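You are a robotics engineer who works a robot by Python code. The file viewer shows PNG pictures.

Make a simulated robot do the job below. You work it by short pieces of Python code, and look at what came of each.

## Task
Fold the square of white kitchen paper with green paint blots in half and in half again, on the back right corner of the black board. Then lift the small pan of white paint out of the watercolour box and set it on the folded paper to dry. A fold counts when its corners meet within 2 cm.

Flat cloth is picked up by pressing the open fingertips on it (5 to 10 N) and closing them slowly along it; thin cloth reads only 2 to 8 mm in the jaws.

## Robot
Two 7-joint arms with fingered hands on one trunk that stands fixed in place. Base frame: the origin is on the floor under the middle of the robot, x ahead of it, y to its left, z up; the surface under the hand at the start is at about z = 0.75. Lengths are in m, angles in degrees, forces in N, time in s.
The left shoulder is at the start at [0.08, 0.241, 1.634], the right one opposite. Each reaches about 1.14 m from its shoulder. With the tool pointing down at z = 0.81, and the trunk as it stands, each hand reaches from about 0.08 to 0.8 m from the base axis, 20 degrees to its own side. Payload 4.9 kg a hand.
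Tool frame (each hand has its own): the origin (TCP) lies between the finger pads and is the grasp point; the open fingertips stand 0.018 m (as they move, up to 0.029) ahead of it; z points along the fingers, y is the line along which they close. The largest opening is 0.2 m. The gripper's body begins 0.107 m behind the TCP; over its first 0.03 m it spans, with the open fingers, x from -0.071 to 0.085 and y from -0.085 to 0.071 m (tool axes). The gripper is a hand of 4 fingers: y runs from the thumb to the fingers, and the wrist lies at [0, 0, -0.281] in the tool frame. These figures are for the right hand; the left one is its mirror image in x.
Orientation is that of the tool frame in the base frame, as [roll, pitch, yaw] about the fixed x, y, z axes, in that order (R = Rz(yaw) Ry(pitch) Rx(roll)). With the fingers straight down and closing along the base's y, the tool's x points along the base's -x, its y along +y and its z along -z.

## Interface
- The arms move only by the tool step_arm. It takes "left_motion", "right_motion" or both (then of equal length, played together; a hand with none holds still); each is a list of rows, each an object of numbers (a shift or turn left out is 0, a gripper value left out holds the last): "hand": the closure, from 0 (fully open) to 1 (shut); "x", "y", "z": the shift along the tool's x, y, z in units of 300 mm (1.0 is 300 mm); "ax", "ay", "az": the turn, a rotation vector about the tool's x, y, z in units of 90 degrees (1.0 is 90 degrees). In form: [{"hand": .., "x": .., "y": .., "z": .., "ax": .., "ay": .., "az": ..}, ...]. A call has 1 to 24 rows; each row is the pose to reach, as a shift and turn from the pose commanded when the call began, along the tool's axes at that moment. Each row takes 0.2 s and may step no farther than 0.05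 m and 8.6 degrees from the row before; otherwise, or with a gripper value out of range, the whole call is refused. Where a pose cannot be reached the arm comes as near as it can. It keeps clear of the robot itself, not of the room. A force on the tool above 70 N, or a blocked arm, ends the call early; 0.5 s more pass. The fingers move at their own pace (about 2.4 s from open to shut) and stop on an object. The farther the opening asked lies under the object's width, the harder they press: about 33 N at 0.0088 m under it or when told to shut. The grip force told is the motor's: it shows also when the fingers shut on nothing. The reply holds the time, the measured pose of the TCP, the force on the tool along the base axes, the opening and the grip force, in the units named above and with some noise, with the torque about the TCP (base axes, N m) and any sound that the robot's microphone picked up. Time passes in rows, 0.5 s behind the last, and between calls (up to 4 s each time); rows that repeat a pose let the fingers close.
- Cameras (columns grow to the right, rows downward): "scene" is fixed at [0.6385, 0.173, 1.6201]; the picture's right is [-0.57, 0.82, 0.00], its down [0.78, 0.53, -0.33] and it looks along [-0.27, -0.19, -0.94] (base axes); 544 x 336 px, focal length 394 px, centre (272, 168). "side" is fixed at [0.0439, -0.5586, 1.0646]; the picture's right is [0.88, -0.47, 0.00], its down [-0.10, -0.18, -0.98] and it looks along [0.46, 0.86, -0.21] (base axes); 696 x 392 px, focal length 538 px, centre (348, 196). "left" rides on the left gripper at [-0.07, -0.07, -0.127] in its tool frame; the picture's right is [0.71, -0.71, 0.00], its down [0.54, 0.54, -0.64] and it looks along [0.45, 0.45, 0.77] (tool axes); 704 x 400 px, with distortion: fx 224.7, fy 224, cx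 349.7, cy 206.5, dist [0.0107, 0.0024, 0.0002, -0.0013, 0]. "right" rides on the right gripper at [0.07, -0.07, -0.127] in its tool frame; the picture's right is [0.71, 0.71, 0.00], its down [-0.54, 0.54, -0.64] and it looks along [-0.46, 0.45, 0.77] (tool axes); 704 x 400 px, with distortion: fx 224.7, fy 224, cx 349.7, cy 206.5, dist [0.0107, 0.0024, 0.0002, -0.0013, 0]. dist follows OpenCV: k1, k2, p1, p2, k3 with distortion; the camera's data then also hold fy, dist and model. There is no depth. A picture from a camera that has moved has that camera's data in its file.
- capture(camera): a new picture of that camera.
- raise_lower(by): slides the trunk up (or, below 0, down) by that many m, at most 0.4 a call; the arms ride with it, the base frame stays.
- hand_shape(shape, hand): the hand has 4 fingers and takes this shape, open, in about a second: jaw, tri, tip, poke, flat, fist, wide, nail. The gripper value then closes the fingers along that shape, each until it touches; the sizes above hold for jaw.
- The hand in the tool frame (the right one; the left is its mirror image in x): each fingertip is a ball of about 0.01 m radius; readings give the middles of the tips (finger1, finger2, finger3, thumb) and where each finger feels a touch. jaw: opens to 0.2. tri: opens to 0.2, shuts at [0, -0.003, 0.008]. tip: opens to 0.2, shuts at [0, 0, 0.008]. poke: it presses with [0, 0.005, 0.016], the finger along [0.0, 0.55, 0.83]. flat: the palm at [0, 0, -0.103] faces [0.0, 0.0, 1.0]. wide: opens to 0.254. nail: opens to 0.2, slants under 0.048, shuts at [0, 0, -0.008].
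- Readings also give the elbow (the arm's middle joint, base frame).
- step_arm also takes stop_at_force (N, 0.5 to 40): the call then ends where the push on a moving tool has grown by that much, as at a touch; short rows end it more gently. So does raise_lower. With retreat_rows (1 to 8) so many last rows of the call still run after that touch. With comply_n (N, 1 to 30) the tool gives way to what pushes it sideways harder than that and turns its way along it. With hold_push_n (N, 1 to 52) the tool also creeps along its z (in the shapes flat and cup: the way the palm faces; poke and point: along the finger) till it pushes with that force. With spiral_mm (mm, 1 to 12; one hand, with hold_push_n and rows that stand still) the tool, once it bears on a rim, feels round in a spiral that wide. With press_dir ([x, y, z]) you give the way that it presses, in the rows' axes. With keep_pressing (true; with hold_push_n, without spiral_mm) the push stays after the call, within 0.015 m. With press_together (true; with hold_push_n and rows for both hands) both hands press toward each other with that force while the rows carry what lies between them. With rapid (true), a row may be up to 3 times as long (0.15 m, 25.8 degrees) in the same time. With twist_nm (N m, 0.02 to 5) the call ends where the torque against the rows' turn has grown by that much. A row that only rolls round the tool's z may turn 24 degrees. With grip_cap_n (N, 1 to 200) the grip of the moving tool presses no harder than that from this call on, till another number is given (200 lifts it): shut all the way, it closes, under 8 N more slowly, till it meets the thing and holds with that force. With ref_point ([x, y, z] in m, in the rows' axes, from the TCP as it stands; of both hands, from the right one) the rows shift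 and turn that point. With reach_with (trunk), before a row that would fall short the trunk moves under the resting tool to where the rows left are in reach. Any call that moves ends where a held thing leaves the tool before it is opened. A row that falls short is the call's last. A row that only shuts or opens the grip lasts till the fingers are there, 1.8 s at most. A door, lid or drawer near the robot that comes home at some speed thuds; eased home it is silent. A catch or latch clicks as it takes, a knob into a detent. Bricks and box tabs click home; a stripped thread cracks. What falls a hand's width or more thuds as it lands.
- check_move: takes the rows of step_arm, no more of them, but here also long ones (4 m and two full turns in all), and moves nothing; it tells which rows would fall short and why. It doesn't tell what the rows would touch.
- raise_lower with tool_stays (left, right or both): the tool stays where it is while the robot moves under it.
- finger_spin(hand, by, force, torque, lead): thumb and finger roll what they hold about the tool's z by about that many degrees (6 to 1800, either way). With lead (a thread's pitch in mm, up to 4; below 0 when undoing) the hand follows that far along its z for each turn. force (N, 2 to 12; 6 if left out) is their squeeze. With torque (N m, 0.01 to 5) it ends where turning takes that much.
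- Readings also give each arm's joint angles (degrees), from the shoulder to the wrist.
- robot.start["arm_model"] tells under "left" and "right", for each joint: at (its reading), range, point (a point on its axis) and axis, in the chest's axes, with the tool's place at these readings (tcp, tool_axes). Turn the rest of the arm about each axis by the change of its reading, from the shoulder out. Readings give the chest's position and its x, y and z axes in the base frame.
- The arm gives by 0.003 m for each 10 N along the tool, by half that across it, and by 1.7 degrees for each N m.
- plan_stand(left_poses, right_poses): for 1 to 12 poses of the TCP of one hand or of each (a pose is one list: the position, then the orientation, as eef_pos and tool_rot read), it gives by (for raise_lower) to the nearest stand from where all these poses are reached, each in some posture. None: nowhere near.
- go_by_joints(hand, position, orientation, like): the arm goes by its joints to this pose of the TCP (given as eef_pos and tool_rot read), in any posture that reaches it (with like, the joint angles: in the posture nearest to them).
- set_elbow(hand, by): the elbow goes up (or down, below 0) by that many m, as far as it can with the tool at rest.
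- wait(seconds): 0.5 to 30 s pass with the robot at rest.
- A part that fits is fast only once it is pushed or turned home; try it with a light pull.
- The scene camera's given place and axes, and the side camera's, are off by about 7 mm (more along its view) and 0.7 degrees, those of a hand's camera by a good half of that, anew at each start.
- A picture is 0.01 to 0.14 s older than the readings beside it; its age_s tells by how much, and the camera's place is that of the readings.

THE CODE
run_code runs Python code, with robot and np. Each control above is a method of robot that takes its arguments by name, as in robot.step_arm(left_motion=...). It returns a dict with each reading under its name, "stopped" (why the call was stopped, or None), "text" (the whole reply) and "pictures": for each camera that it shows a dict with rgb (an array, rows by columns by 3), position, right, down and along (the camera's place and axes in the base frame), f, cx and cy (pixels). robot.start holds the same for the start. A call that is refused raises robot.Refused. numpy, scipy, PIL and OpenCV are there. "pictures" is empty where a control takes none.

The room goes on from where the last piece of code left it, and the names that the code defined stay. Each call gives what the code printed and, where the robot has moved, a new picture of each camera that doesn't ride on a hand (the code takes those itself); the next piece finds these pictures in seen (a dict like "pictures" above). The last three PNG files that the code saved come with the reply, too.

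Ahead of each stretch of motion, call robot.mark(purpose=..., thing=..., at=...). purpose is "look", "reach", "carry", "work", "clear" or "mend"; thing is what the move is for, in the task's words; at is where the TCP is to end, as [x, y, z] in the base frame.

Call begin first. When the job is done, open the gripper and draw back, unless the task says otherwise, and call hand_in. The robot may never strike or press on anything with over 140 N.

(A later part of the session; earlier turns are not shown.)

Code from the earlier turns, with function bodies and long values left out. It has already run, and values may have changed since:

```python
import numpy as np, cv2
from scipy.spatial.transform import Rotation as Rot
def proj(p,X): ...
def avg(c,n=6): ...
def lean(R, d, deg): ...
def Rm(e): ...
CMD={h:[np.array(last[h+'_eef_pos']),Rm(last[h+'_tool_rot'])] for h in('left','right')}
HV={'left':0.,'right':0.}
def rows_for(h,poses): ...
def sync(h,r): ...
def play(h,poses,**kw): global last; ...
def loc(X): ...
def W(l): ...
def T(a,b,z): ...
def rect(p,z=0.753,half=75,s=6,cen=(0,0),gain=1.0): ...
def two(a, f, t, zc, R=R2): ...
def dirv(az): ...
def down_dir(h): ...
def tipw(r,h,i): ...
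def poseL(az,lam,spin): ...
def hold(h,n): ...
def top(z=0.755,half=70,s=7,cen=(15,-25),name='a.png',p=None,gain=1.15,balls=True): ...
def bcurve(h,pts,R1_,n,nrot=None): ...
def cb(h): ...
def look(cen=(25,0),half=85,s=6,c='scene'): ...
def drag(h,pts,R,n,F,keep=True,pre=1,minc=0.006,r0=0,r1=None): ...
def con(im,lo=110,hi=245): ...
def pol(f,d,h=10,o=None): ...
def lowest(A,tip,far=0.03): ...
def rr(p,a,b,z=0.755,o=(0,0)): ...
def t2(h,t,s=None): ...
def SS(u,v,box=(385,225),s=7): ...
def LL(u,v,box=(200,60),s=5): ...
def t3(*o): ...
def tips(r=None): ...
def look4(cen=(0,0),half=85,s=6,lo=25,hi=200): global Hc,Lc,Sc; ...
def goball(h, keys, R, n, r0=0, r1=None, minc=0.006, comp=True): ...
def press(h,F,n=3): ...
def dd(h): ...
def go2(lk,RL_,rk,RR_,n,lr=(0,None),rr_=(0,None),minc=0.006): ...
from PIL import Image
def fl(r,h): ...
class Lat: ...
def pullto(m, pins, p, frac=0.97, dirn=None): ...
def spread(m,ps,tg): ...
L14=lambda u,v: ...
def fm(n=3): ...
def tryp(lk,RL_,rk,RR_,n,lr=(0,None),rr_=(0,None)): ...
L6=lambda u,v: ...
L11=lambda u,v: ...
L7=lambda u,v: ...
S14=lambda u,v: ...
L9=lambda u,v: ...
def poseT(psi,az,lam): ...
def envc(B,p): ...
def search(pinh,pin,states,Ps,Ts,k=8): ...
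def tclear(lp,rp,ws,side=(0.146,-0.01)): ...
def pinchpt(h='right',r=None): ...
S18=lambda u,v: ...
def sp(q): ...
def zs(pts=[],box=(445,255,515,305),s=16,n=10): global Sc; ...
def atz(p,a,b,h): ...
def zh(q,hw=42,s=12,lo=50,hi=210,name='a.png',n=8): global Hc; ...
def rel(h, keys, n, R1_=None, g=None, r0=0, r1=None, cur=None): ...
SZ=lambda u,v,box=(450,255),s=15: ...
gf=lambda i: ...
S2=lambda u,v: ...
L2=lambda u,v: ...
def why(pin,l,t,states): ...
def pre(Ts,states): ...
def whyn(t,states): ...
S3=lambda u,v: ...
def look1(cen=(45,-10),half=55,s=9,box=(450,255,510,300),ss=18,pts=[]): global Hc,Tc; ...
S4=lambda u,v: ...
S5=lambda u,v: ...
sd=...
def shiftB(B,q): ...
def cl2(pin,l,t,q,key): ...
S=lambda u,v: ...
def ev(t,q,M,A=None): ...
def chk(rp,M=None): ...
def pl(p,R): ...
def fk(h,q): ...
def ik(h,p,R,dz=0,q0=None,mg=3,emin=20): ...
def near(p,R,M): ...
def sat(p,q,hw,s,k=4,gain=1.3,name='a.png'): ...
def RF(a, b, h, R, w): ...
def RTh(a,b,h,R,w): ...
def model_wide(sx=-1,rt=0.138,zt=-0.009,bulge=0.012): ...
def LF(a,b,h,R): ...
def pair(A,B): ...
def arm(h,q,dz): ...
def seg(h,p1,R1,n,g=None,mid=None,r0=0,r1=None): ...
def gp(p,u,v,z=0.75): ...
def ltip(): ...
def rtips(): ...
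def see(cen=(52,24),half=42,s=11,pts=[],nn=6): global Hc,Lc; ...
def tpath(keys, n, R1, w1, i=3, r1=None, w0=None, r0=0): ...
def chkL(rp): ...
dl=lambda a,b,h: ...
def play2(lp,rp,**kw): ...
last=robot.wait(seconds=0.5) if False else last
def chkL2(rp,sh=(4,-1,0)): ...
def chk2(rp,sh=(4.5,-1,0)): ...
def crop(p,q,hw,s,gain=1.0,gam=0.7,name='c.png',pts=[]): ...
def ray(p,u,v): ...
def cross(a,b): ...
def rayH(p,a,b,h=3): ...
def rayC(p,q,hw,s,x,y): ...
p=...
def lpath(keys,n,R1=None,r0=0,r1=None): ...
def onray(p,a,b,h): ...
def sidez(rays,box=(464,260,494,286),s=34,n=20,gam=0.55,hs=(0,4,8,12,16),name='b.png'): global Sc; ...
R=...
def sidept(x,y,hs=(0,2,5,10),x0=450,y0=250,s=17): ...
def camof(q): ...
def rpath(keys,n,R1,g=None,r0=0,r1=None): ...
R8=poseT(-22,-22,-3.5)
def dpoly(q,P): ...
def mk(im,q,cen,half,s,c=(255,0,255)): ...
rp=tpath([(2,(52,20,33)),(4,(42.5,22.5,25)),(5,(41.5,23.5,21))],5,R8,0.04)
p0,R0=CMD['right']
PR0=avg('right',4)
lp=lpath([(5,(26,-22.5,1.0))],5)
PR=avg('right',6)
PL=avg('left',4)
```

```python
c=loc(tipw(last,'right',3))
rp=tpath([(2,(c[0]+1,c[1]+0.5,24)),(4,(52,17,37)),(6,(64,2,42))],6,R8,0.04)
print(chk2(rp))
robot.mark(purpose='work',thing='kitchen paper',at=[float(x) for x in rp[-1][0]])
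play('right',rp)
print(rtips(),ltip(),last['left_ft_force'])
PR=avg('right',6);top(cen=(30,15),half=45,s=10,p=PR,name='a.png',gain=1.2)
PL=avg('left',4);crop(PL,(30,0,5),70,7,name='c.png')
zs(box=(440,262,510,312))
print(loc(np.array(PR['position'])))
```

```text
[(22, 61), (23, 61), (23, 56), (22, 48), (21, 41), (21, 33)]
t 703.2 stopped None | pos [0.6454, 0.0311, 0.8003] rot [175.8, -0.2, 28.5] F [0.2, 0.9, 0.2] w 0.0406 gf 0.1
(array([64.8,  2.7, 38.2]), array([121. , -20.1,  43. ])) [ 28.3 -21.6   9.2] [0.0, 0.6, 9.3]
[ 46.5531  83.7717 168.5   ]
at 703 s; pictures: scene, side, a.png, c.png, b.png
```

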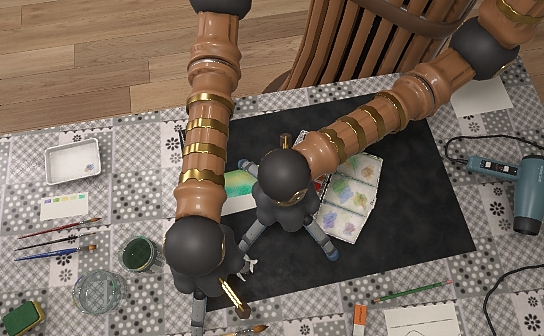

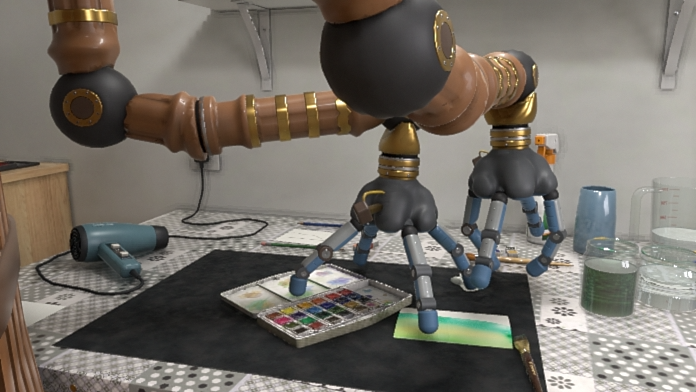

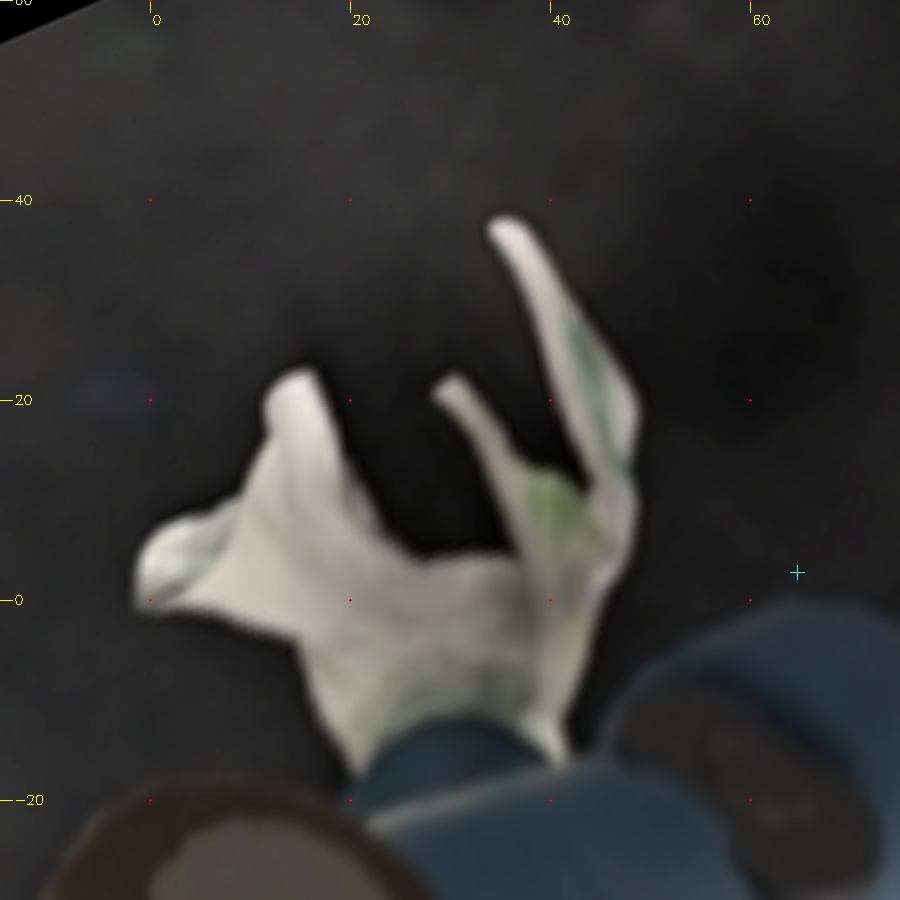

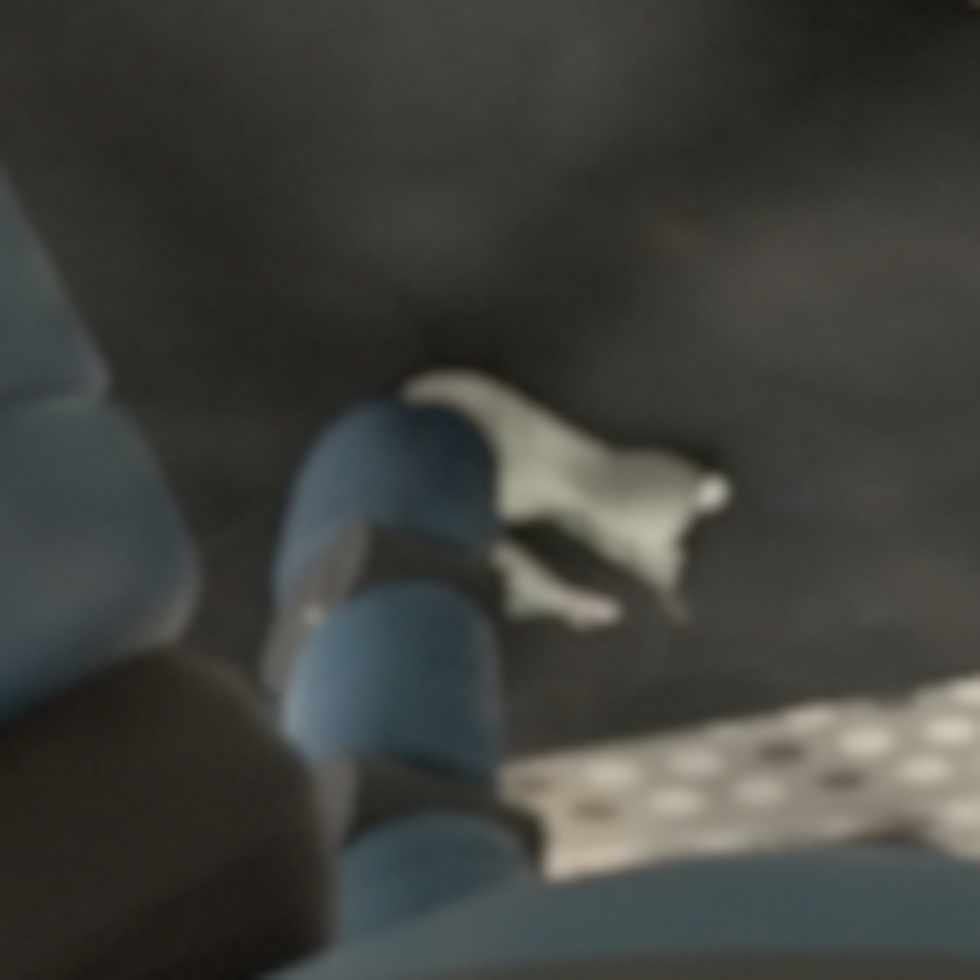

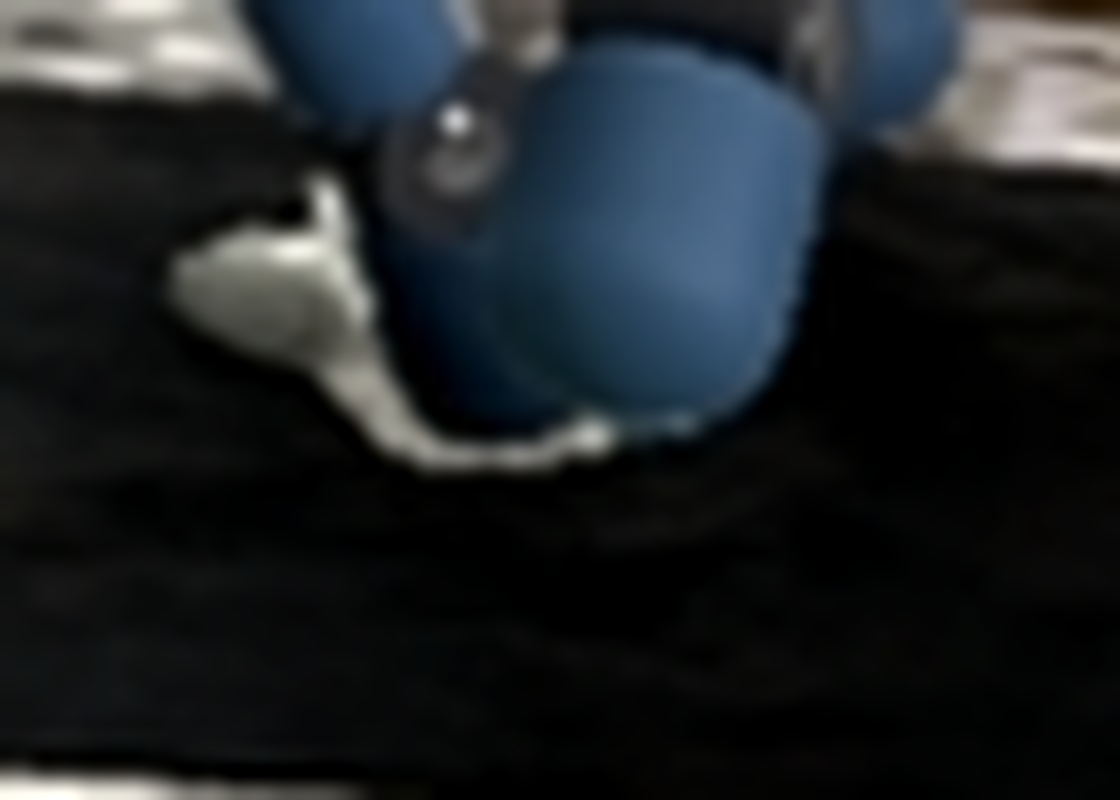

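```python
PR=avg('right',16);PL=avg('left',16)
def crop2(p,q,hw,s,name,lo=40,hi=220,pts=[]):
    u,v=proj(p,W(q));u,v=int(u),int(v)
    im=p['rgb'][v-hw:v+hw,u-hw:u+hw].astype(np.float32)
    im=cv2.resize(im,None,fx=s,fy=s,interpolation=cv2.INTER_LANCZOS4)
    im=im+0.8*(im-cv2.GaussianBlur(im,(0,0),1.2*s))
    im=(np.clip((im-lo)/(hi-lo),0,1)*255).astype(np.uint8).copy()
    for x in pts:
        a,b=proj(p,W(x));c=(int((a-u+hw)*s),int((b-v+hw)*s))
        cv2.drawMarker(im,c,(255,0,0),cv2.MARKER_CROSS,8,1);cv2.putText(im,str(tuple(int(round(k)) for k in x)),(c[0]+4,c[1]-4),0,0.4,(255,255,0),1)
    Image.fromarray(im).save(name)
crop2(PR,(22,14,5),32,15,'a.png',30,220)
crop2(PL,(22,10,8),26,18,'c.png',40,200,pts=[(30,22,3),(35,38,3),(16,26,14),(2.5,6.5,12)])
Hc=avg('scene',10);top(cen=(25,15),half=45,s=10,name='b.png',gain=1.0)
print(loc(np.array(PL['position'])))
```

```text
[-113.6183 -175.1694  142.    ]
at 703 s; pictures: a.png, c.png, b.png
```

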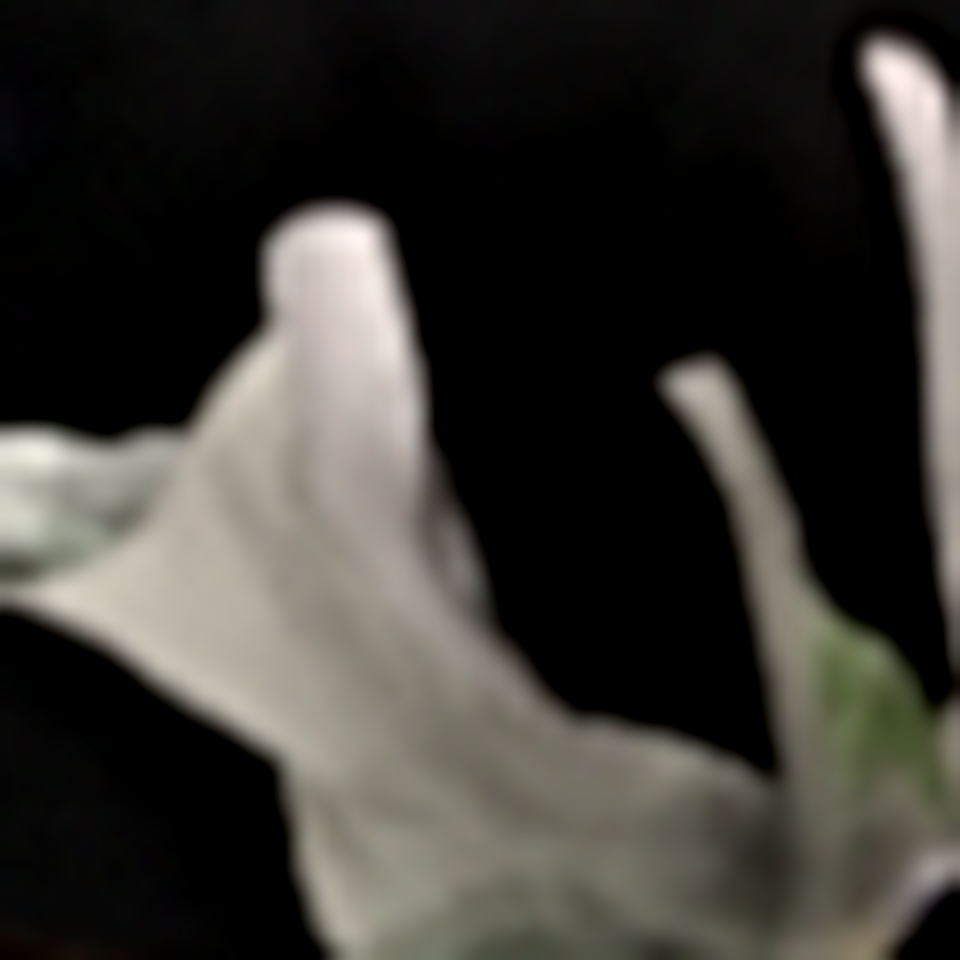

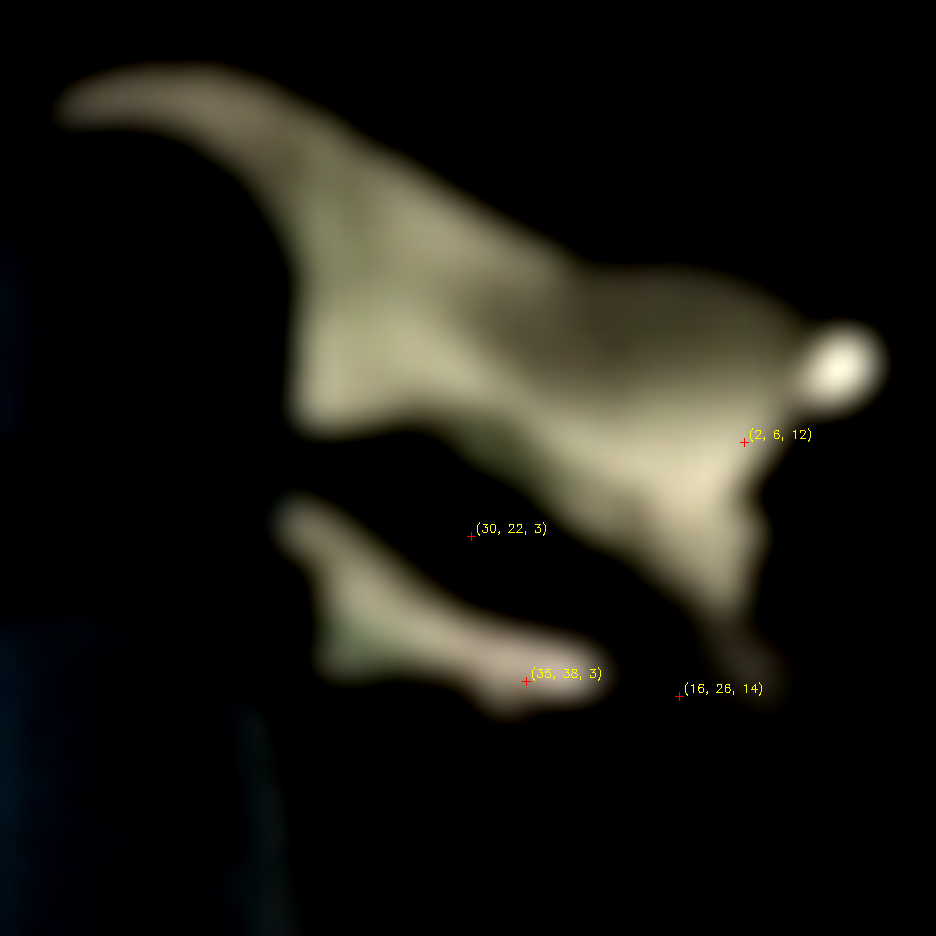

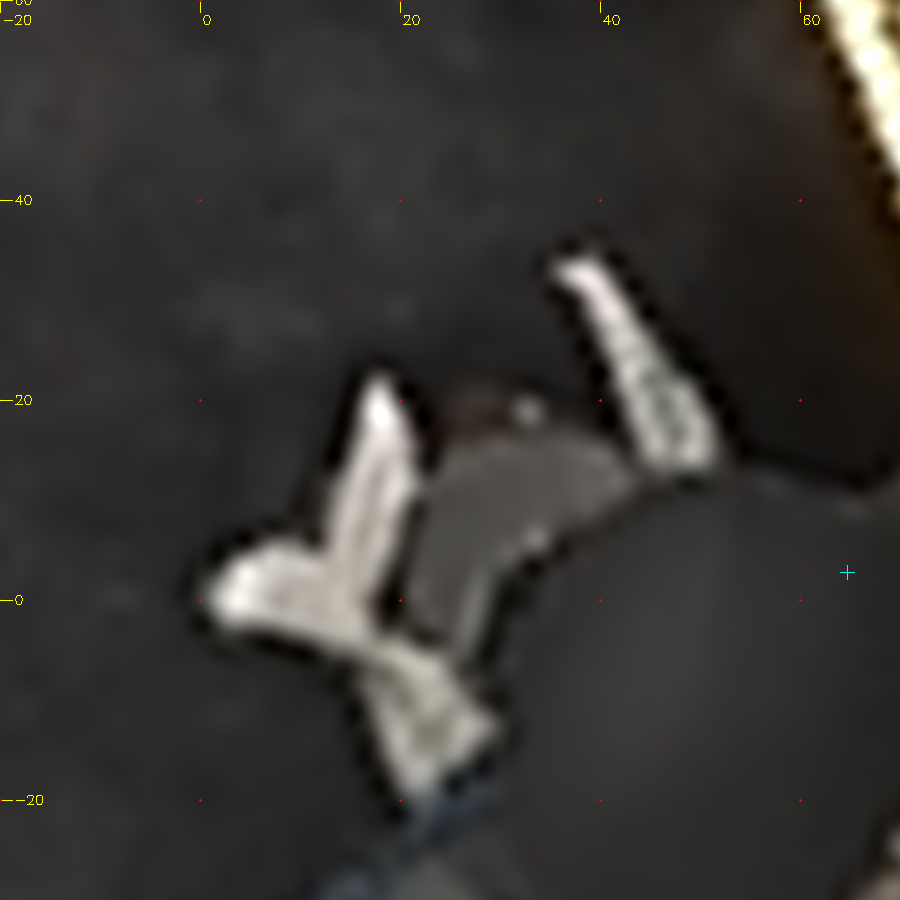

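```python
def meanpose(h,n=12):
    rs=[robot.capture(camera='side') for i in range(n)]
    p=np.mean([r[h+'_eef_pos'] for r in rs],0);R=Rot.from_matrix([Rm(r[h+'_tool_rot']) for r in rs]).mean().as_matrix()
    return p,R,np.mean([r[h+'_fingertips'] for r in rs],0),np.std([r[h+'_eef_pos'] for r in rs],0),rs[-1]
p,R,ft,sd,rr=meanpose('right');print(p,sd,ft.round(4));print(CMD['right'][0],np.degrees(Rot.from_matrix(R@CMD['right'][1].T).as_rotvec()))
print(rr['text'][:1500])
def two(T,F,h,lam=0,off=(0,-2.5)):
    T=np.array(T,float);F=np.array(F,float);d=F-T;s=np.linalg.norm(d);psi=np.degrees(np.arctan2(d[1],d[0]))
    R=poseT(psi,psi,lam);w=max(s-20,0)/1000;m=(T+F)/2+np.array(off)
    return (W((m[0],m[1],h))-R@np.array([0,0,0.008]),R,1-w/0.2)
T=(14.5,11.5)
for F,sh in [((44,7),(0,0)),((38,0),(-6,-7)),((33,-4),(-11,-11))]:
    q=two(T,F,12.5);print(F,chk2([q],(2+sh[0],-0.5+sh[1],0)),q[2])
```

```text
Traceback (most recent call last):
  File "code471", line 5, in <module>
    p,R,ft,sd,rr=meanpose('right');print(p,sd,ft.round(4));print(CMD['right'][0],np.degrees(Rot.from_matrix(R@CMD['right'][1].T).as_rotvec()))
                 ~~~~~~~~^^^^^^^^^
  File "code471", line 3, in meanpose
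    p=np.mean([r[h+'_eef_pos'] for r in rs],0);R=Rot.from_matrix([Rm(r[h+'_tool_rot']) for r in rs]).mean().as_matrix()
               ~^^^^^^^^^^^^^^
KeyError: 'right_eef_pos'
at 703 s; pictures: none, as the robot has not moved
```

```python
rr=robot.capture(camera='right');print(rr.keys());print(rr['text'][:600])
print(last['text'][:2500])
def two(T,F,h,lam=0,off=(0,-2.5)):
    T=np.array(T,float);F=np.array(F,float);d=F-T;s=np.linalg.norm(d);psi=np.degrees(np.arctan2(d[1],d[0]))
    R=poseT(psi,psi,lam);w=max(s-20,0)/1000;m=(T+F)/2+np.array(off)
    return (W((m[0],m[1],h))-R@np.array([0,0,0.008]),R,1-w/0.2)
T=(14.5,11.5)
for F,sh in [((44,7),(0,0)),((38,0),(-6,-7)),((33,-4),(-11,-11))]:
    q=two(T,F,12.5);print(F,chk2([q],(2+sh[0],-0.5+sh[1],0)),q[2])
```

```text
dict_keys(['stopped', 'text', 'taken', 'pictures'])
taken
t: 703.2
left_eef_pos: [0.4522, 0.0886, 0.7625]
left_tool_rot: [-175.7, 0.0, 78.6]
left_ft_force: [0.0, 0.6, 9.3]
left_torque: [-0.33, -1.29, 0.04]
left_grip_width: 0.2536
left_finger_force: 0.0
left_shape: wide
left_fingertips: [[-0.1378, -0.0006, -0.0088], [0.0001, 0.1379, -0.0091], [0.1371, -0.0004, -0.0091], [-0.0004, -0.1368, -0.0121]]
left_joint angles: [-16.8, -4.6, -4.7, 100.2, 0.3, -99.7, 10.2]
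left_elbow: [0.0817, 0.2361, 1.0436]
right_eef_pos: [0.6454, 0.0311, 0.8003]
right_tool_rot: [175.8, -0.2, 28.5]
right_ft_force: [0.2, 0.9, 0.2]
right_torque: [0.0, -0.01, 0.01]
right_grip_width: 0.0406
right_finger_force: 0.1
right_shape: tip
right_fingertips: [[0.145, 0.0007, -0.0129], [0.0001, 0.0307, 0.0076], [-0.1453, -0.0002, -0.0117], [0.0, -0.0302, 0.0079]]
right_joint angles: [-15.4, 23.1, -18.2, 71.4, 2.8, -93.3, 93.9]
right_elbow: [0.281, -0.1713, 1.0994]
right joints allow a turn about the tool's z of: [80.0, -300.0]
trunk travel left (down, up): [-0.512, 0.328]
chest position: [0.0022, 0.0007, 1.4938]
chest axes: [[1.0, 0.0, -0.0025], [0.0, 1.0, -0.0004], [0.0025, 0.0004, 1.0]]
stops so far: 1
(44, 7) [(9, 98)] 0.9507937668862323
(38, 0) [(-1, 98)] 0.9691852454804887
(33, -4) [(-17, 104)] 0.9793248161385283
at 703 s; pictures: none, as the robot has not moved
```

```python
def wrist(p,R): return loc(np.array(p)+R@np.array([0,0,-0.281])).round(0)
print('L wrist',wrist(last['left_eef_pos'],Rm(last['left_tool_rot'])))
# mean pose of the right hand from its camera data
def meanR(n=12):
    ps=[robot.capture(camera='right')['pictures']['right'] for i in range(n)]
    C=np.array([[0.71,0.71,0],[-0.54,0.54,-0.64],[-0.46,0.45,0.77]]).T
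    return np.mean([q['position'] for q in ps],0),np.std([q['position'] for q in ps],0),np.std([q['along'] for q in ps],0)
print(meanR(), CMD['right'][0]+CMD['right'][1]@np.array([0.07,-0.07,-0.127]), np.array(last['right_eef_pos'])+Rm(last['right_tool_rot'])@np.array([0.07,-0.07,-0.127]))
print(np.degrees(Rot.from_matrix(Rm(last['right_tool_rot'])@CMD['right'][1].T).as_rotvec()))
def two(T,F,h,back=0,lam=0,off=(0,-2.5)):
    T=np.array(T,float);F=np.array(F,float);d=F-T;s=np.linalg.norm(d);psi=np.degrees(np.arctan2(d[1],d[0]))
    R=lean(poseT(psi,psi,lam),dirv(psi+90),back);w=max(s-20,0)/1000;m=(T+F)/2+np.array(off)
    return (W((m[0],m[1],h))-R@np.array([0,0,0.008]),R,1-w/0.2)
T=(14.5,10);F=(43.5,7.5)
for back in (0,3,-3):
    q=two(T,F,12.5,back);print(back,wrist(q[0],q[1]),chk2([q],(2,-0.5,0)),chk2([q],(2+10,-3,0)),[loc(q[0]+q[1]@np.array([s*0.145,0,-0.012])).round(0) for s in(1,-1)])
im=rect(Hc,0.755,100,4,(40,100),1.0);Image.fromarray(im).save('a.png')
```

```text
L wrist [-75. -77. 291.]
(array([0.6686, 0.1313, 0.9205]), array([0., 0., 0.]), array([0., 0., 0.])) [0.6688 0.1327 0.9263] [0.6688 0.1338 0.9221]
[-0.519  -0.5106 -0.1754]
0 [ 29.   6. 302.] [(9, 99)] [(8, 99)] [array([ 41., 151.,  32.]), array([  17., -138.,   32.])]
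3 [ 30.  21. 301.] [(9, 101)] [(8, 101)] [array([ 42., 152.,  25.]), array([  17., -137.,   40.])]
-3 [ 28.  -9. 301.] [(6, 97)] [(-1, 97)] [array([ 41., 149.,  40.]), array([  16., -139.,   25.])]
at 703 s; pictures: a.png
```

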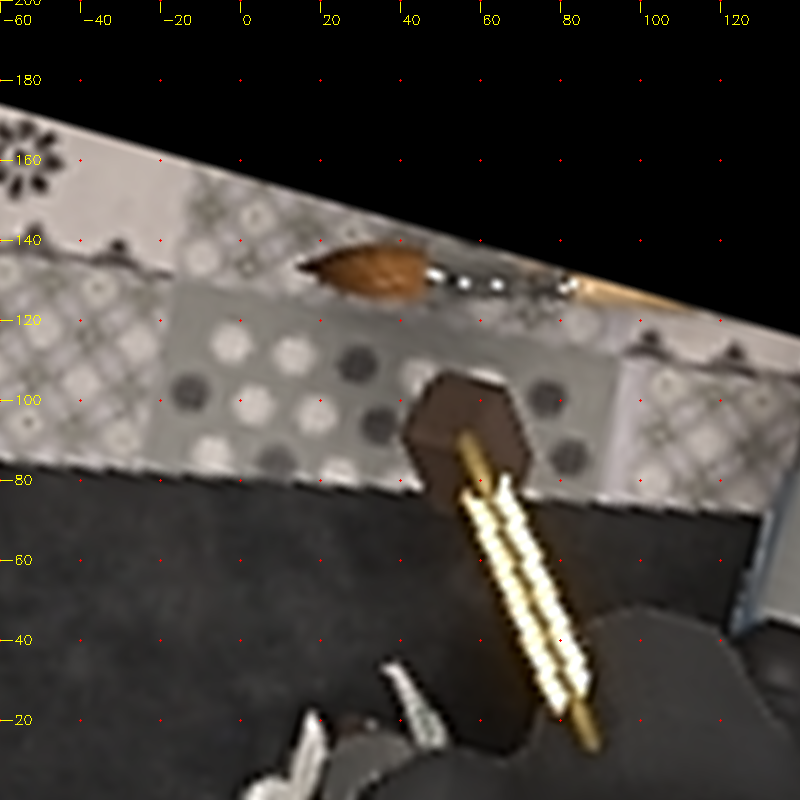

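```python
sync('right',last)
def blend(q1,n,via=None,g0=None):
    from scipy.interpolate import PchipInterpolator as PI
    p0,R0=CMD['right'];g0=HV['right'] if g0 is None else g0
    ks=[0]+[k for k,_ in (via or [])]+[n];ps=[p0]+[x for _,x in (via or [])]+[q1[0]]
    f=PI(ks,np.array(ps));rv=Rot.from_matrix(q1[1]@R0.T).as_rotvec();out=[]
    for j in range(1,n+1):
        t=min(j/(n-1),1);t=0.7*t+0.3*(3*t*t-2*t**3)
        out.append((f(j),Rot.from_rotvec(rv*t).as_matrix()@R0,g0+(q1[2]-g0)*t))
    return out
q=two(T,F,24.5,2)
rp=blend(q,6,via=[(4,q[0]+dl(8,1,9))])
print(chk2(rp,(2,-0.5,0)))
ck=robot.check_move(right_motion=rows_for('right',rp+[two(T,F,11,2)]));print(ck['text'][:300])
if 'every row' in ck['text']:
    robot.mark(purpose='work',thing='kitchen paper',at=[float(x) for x in rp[-1][0]])
    play('right',rp)
    print(rtips(),ltip(),last['left_ft_force'])
    PR=avg('right',6);top(cen=(28,12),half=45,s=10,p=PR,name='a.png',gain=1.2)
    zs(box=(440,262,510,312))
    print(loc(np.array(PR['position'])))
```

```text
[(16, 53), (13, 70), (12, 84), (11, 94), (10, 100), (10, 101)]
every row is in reach
right fingertips at the last pose, as now bent (base frame): [[0.706, 0.186, 0.778], [0.627, 0.061, 0.762], [0.505, -0.022, 0.786], [0.584, 0.103, 0.762]]
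t 705.3 stopped None | pos [0.6064, 0.0817, 0.7818] rot [180.0, 2.0, 45.9] F [-0.1, 0.1, 0.7] w 0.0144 gf 4.7
(array([15.8,  7.2, 22.9]), array([44.9,  4.7, 23.6])) [ 29.4 -21.3   8. ] [1.5, 0.3, 9.3]
[-34.5793  84.656  154.4   ]
at 705 s; pictures: scene, side, a.png, b.png
```

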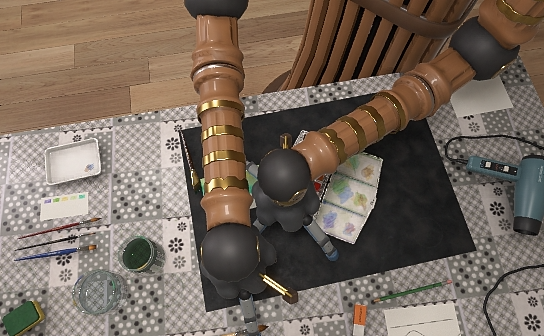

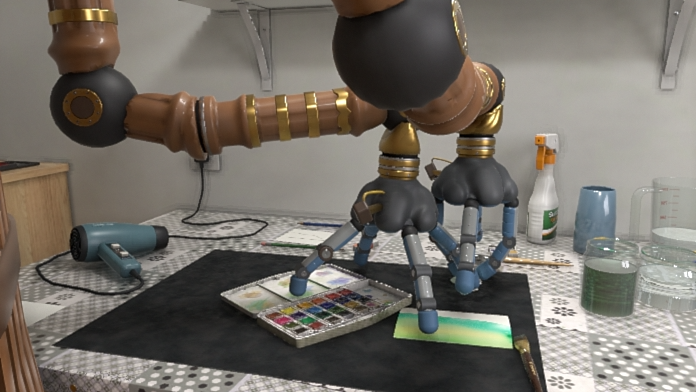

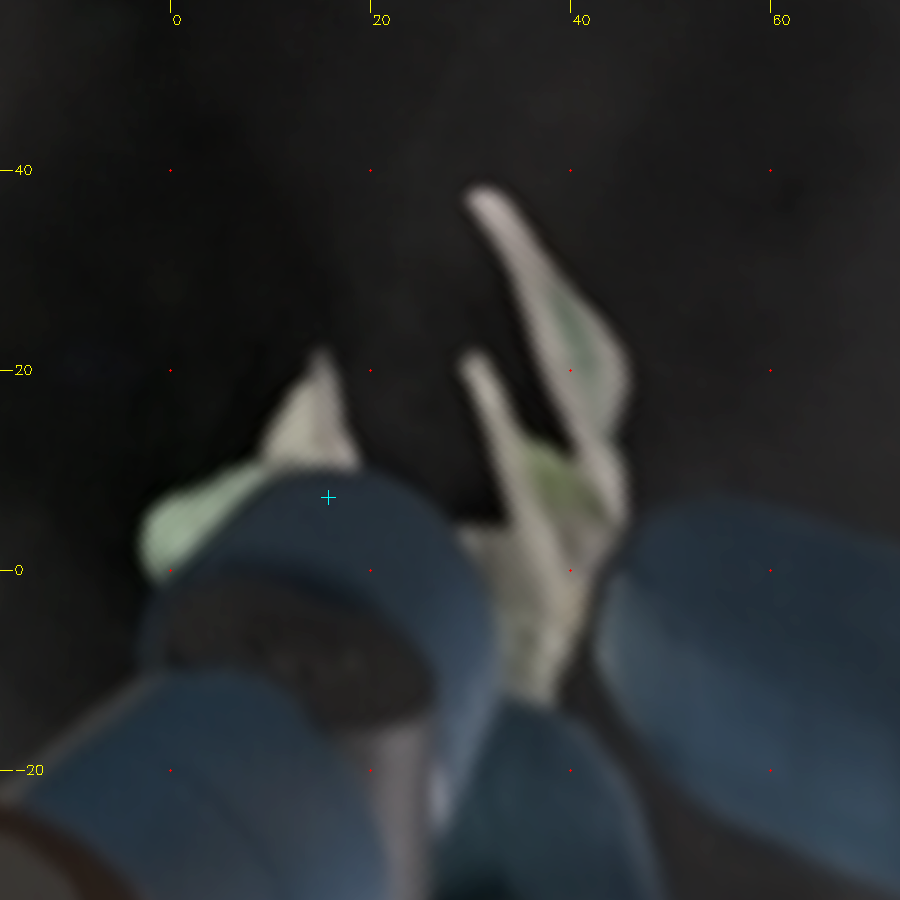

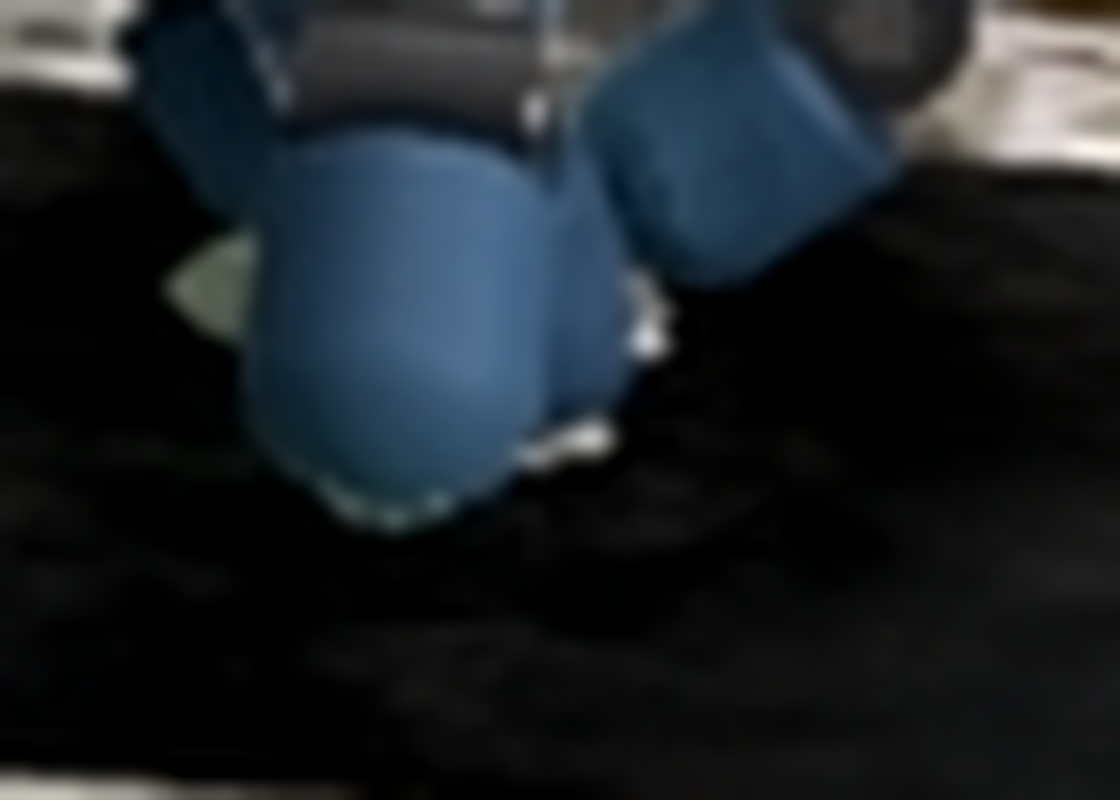

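```python
p0,R0=CMD['right']
rp=[(p0+dl(-2.5,1.2,0),R0,None),(p0+dl(-4,2,-2.5),R0,None),(p0+dl(-4.3,2.3,-6),R0,None),(p0+dl(-4.5,2.6,-9),R0,None)]
print(chk2(rp,(2,-0.5,0)))
play('right',rp)
print(rtips())
r=play('right',hold('right',6),hold_push_n=16,press_dir=down_dir('right'),keep_pressing=True)
print(rtips(),ltip(),last['left_ft_force'],last['right_torque'],[k for k in last.keys() if 'touch' in k],[l for l in last['text'].split('\n') if 'touch' in l])
PR=avg('right',6);top(cen=(28,12),half=45,s=10,p=PR,name='a.png',gain=1.5)
zs(box=(440,262,510,312))
```

```text
[(10, 104), (10, 106), (10, 106), (10, 106)]
t 707.0 stopped None | pos [0.603, 0.0872, 0.7742] rot [180.0, 2.0, 45.8] F [0.1, -0.6, -0.6] w 0.009 gf 0.0
(array([10. ,  9.2, 13.9]), array([38.4,  6.4, 14.5]))
t 709.0 stopped None | pos [0.6061, 0.0867, 0.7706] rot [179.9, 1.9, 45.9] F [-1.6, -0.2, 16.6] w 0.0081 gf 0.1
(array([12.7, 10.7, 10.3]), array([39.1,  8.3, 11.2])) [ 28.3 -20.9   9.2] [0.8, -0.6, 8.0] [0.01, 0.07, -0.02] [] []
at 709 s; pictures: scene, side, a.png, b.png
```

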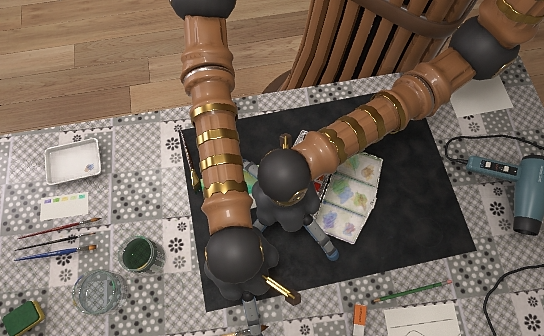

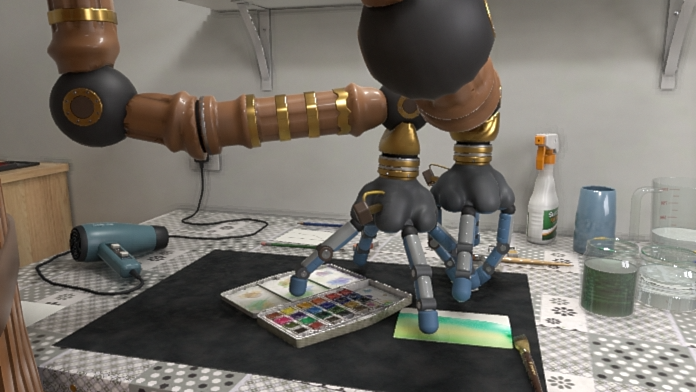

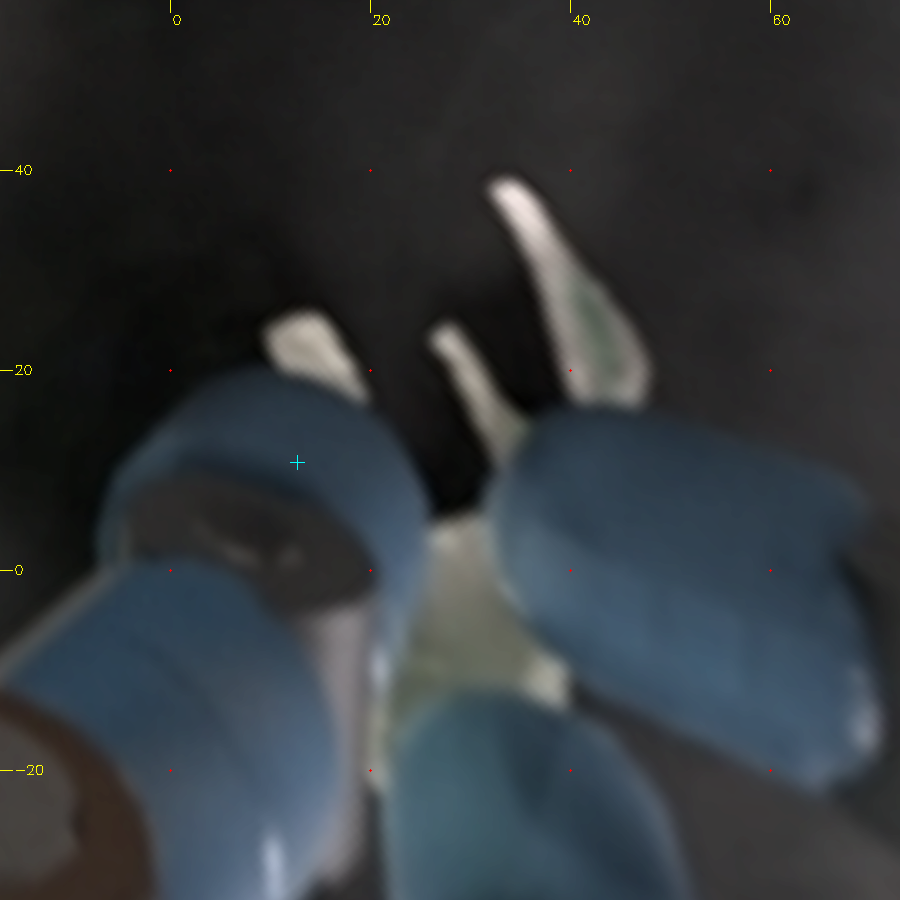

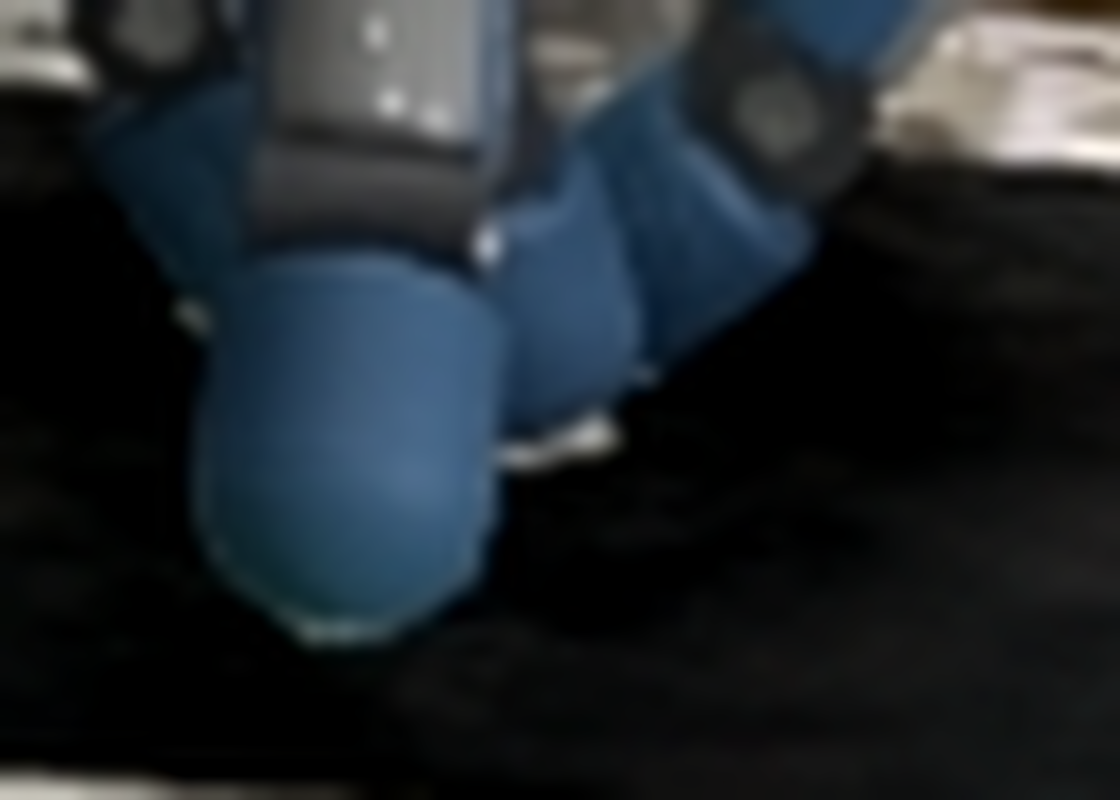

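```python
lp=lpath([(5,(35,-25.5,1.0))],5)
play('left',lp)
print(rtips(),ltip(),last['left_ft_force'],last['right_ft_force'],last['right_torque'])
PR=avg('right',6);top(cen=(28,12),half=45,s=10,p=PR,name='a.png',gain=1.5)
PL=avg('left',4);crop(PL,(30,-10,5),70,7,name='c.png')
```

```text
t 709.9 stopped None | pos [0.4526, 0.0889, 0.7622] rot [-175.7, -0.1, 78.7] F [1.6, 0.6, 9.1] w 0.2533 gf 0.0
(array([12.4, 10.9, 10.2]), array([39. ,  8.6, 11.2])) [ 28.3 -20.9   8.9] [1.6, 0.6, 9.1] [-1.5, 0.5, 15.6] [0.01, 0.09, -0.03]
at 710 s; pictures: scene, side, a.png, c.png
```

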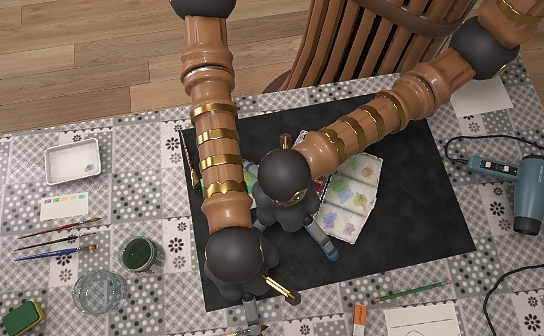

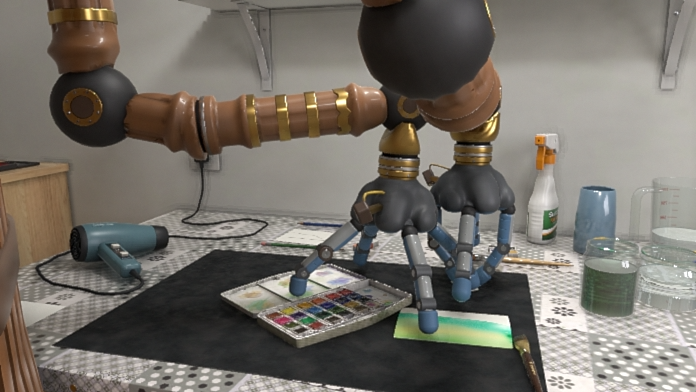

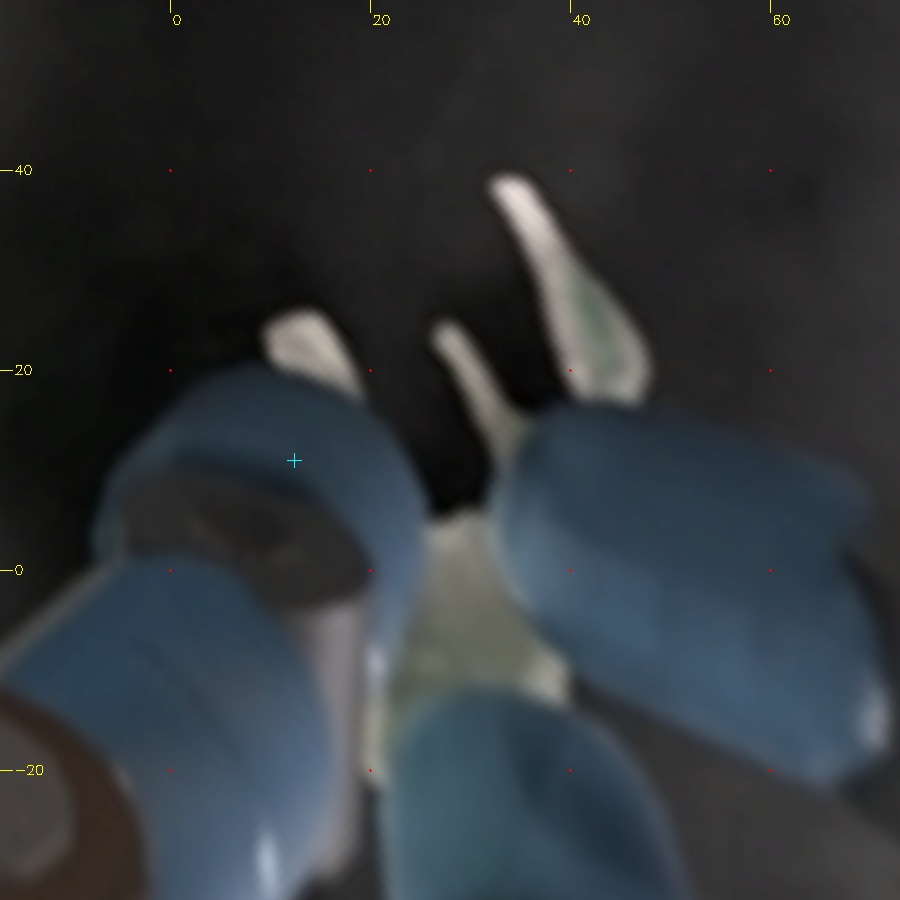

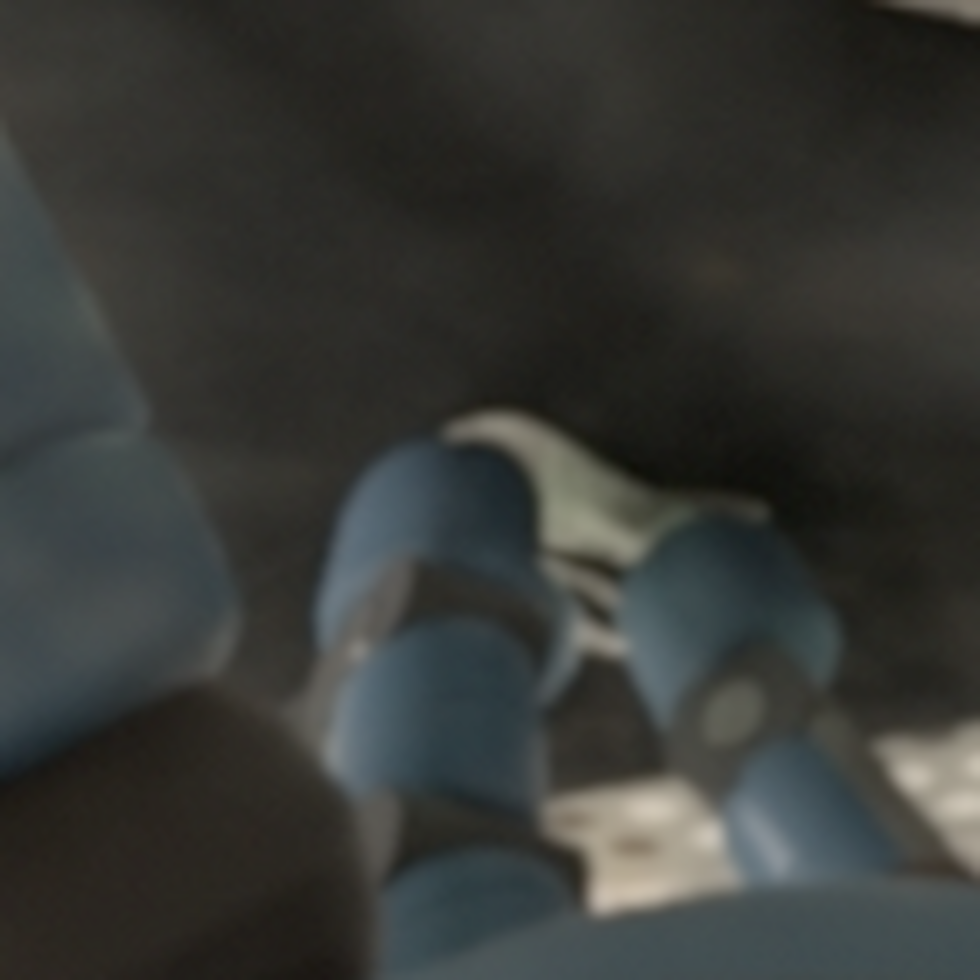

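```python
print(last['text'][:700])
print('L wrist',wrist(last['left_eef_pos'],Rm(last['left_tool_rot'])),'R wrist',wrist(last['right_eef_pos'],Rm(last['right_tool_rot'])))
print(last['left_elbow'],last['right_elbow'])
```

```text
t: 709.9
left_eef_pos: [0.4526, 0.0889, 0.7622]
left_tool_rot: [-175.7, -0.1, 78.7]
left_ft_force: [1.6, 0.6, 9.1]
left_torque: [-0.27, -1.25, 0.1]
left_grip_width: 0.2533
left_finger_force: 0.0
left_shape: wide
left_fingertips: [[-0.1378, -0.0006, -0.0088], [0.0001, 0.1379, -0.0091], [0.1371, -0.0004, -0.0091], [-0.0004, -0.1368, -0.0121]]
left_joint angles: [-16.8, -4.5, -4.7, 99.9, 0.3, -99.6, 10.2]
left_elbow: [0.0865, 0.2366, 1.0444]
left hand out of reach, approached as far as the arm can: row 2 (row 2: the arm would meet the other arm; short by 0.003 m and 0.0 degrees)
right_eef_pos: [0.606, 0.087, 0.7705]
right_tool_rot: [-180.0, 1.8, 45.9]
right_ft_force: [-1.5, 0.5, 15.6]
right_sti
L wrist [-75. -76. 290.] R wrist [ 27.  19. 299.]
[0.0865, 0.2366, 1.0444] [0.3105, -0.1871, 1.1109]
at 710 s; pictures: none, as the robot has not moved
```

```python
o_=np.array([0,0.137,-0.009])
RL=CMD['left'][1];CMD['left']=[W((26.3,-22.6,1))-RL@o_,RL]
def rturn(rv,n,pivot):
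    p0,R0=CMD['right'];out=[]
    for j in range(1,n+1):
        Q=Rot.from_rotvec(np.array(rv)*j/n).as_matrix();out.append((pivot+Q@(p0-pivot),Q@R0,None))
    return out
def tst(name,lp=None,rp=None):
    kw={}
    if lp: kw['left_motion']=rows_for('left',lp)
    if rp: kw['right_motion']=rows_for('right',rp)
    t=robot.check_move(**kw)['text'];print(name,'|',[l[:170] for l in t.split('\n') if 'fingertips' not in l][:3])
tgt=(36,-25.5,1)
tst('plain',lpath([(5,tgt)],5))
for az in (214,220,228): tst(f'az{az}',lpath([(5,tgt)],5,poseL(az,-6,0)))
tst('lean4.5',lpath([(5,tgt)],5,poseL(208,-4.5,0)))
tst('fwd',lpath([(5,(33,-30,1))],5))
piv=tipw(last,'right',3);cd=tipw(last,'right',1)-piv;cd/=np.linalg.norm(cd)
for a in (2,4): 
    rp=rturn(-cd*np.radians(a),5,piv);print(wrist(rp[-1][0],rp[-1][1]));tst(f'back{a}',lpath([(5,tgt)],5),rp)
print(np.degrees(Rot.from_matrix(RL@poseL(208,-6,0).T).as_rotvec()))
```

```text
plain | ['left hand would fall short: row 2, 3, 4, 5 (row 2: the arm would meet the other arm; short by 0.004 m and 0.0 degrees; the last pose is in reach with the trunk moved by 0']
az214 | ['left hand would fall short: row 1, 2, 3, 4, 5 (row 1: the arm would meet the other arm; short by 0.004 m and 1.0 degrees; the last pose is in reach with the trunk moved b']
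az220 | ['left hand would fall short: row 1, 2, 3, 4, 5 (row 1: the arm would meet the other arm; short by 0.007 m and 2.0 degrees; the last pose is in reach with the trunk moved b']
az228 | ['left hand would fall short: row 1, 2, 3, 4, 5 (row 1: the arm would meet the other arm; short by 0.01 m and 3.0 degrees; the last pose is in reach with the trunk moved by']
lean4.5 | ['left hand would fall short: row 2, 3, 4, 5 (row 2: the arm would meet the other arm; short by 0.004 m and 1.0 degrees; the last pose is in reach with the trunk moved by 0']
fwd | ['left hand would fall short: row 2, 3, 4, 5 (row 2: the arm would meet the other arm; short by 0.004 m and 0.0 degrees; the last pose is in reach with the trunk moved by 0']
[ 28.  29. 299.]
back2 | ['left hand would fall short: row 2, 3, 4, 5 (row 2: the arm would meet the other arm; short by 0.004 m and 0.0 degrees; the last pose is in reach with the trunk moved by 0']
[ 29.  39. 298.]
back4 | ['left hand would fall short: row 2, 3, 4, 5 (row 2: the arm would meet the other arm; short by 0.003 m and 0.0 degrees; the last pose is in reach with the trunk moved by 0']
[-0. -0.  0.]
at 710 s; pictures: scene, side
```

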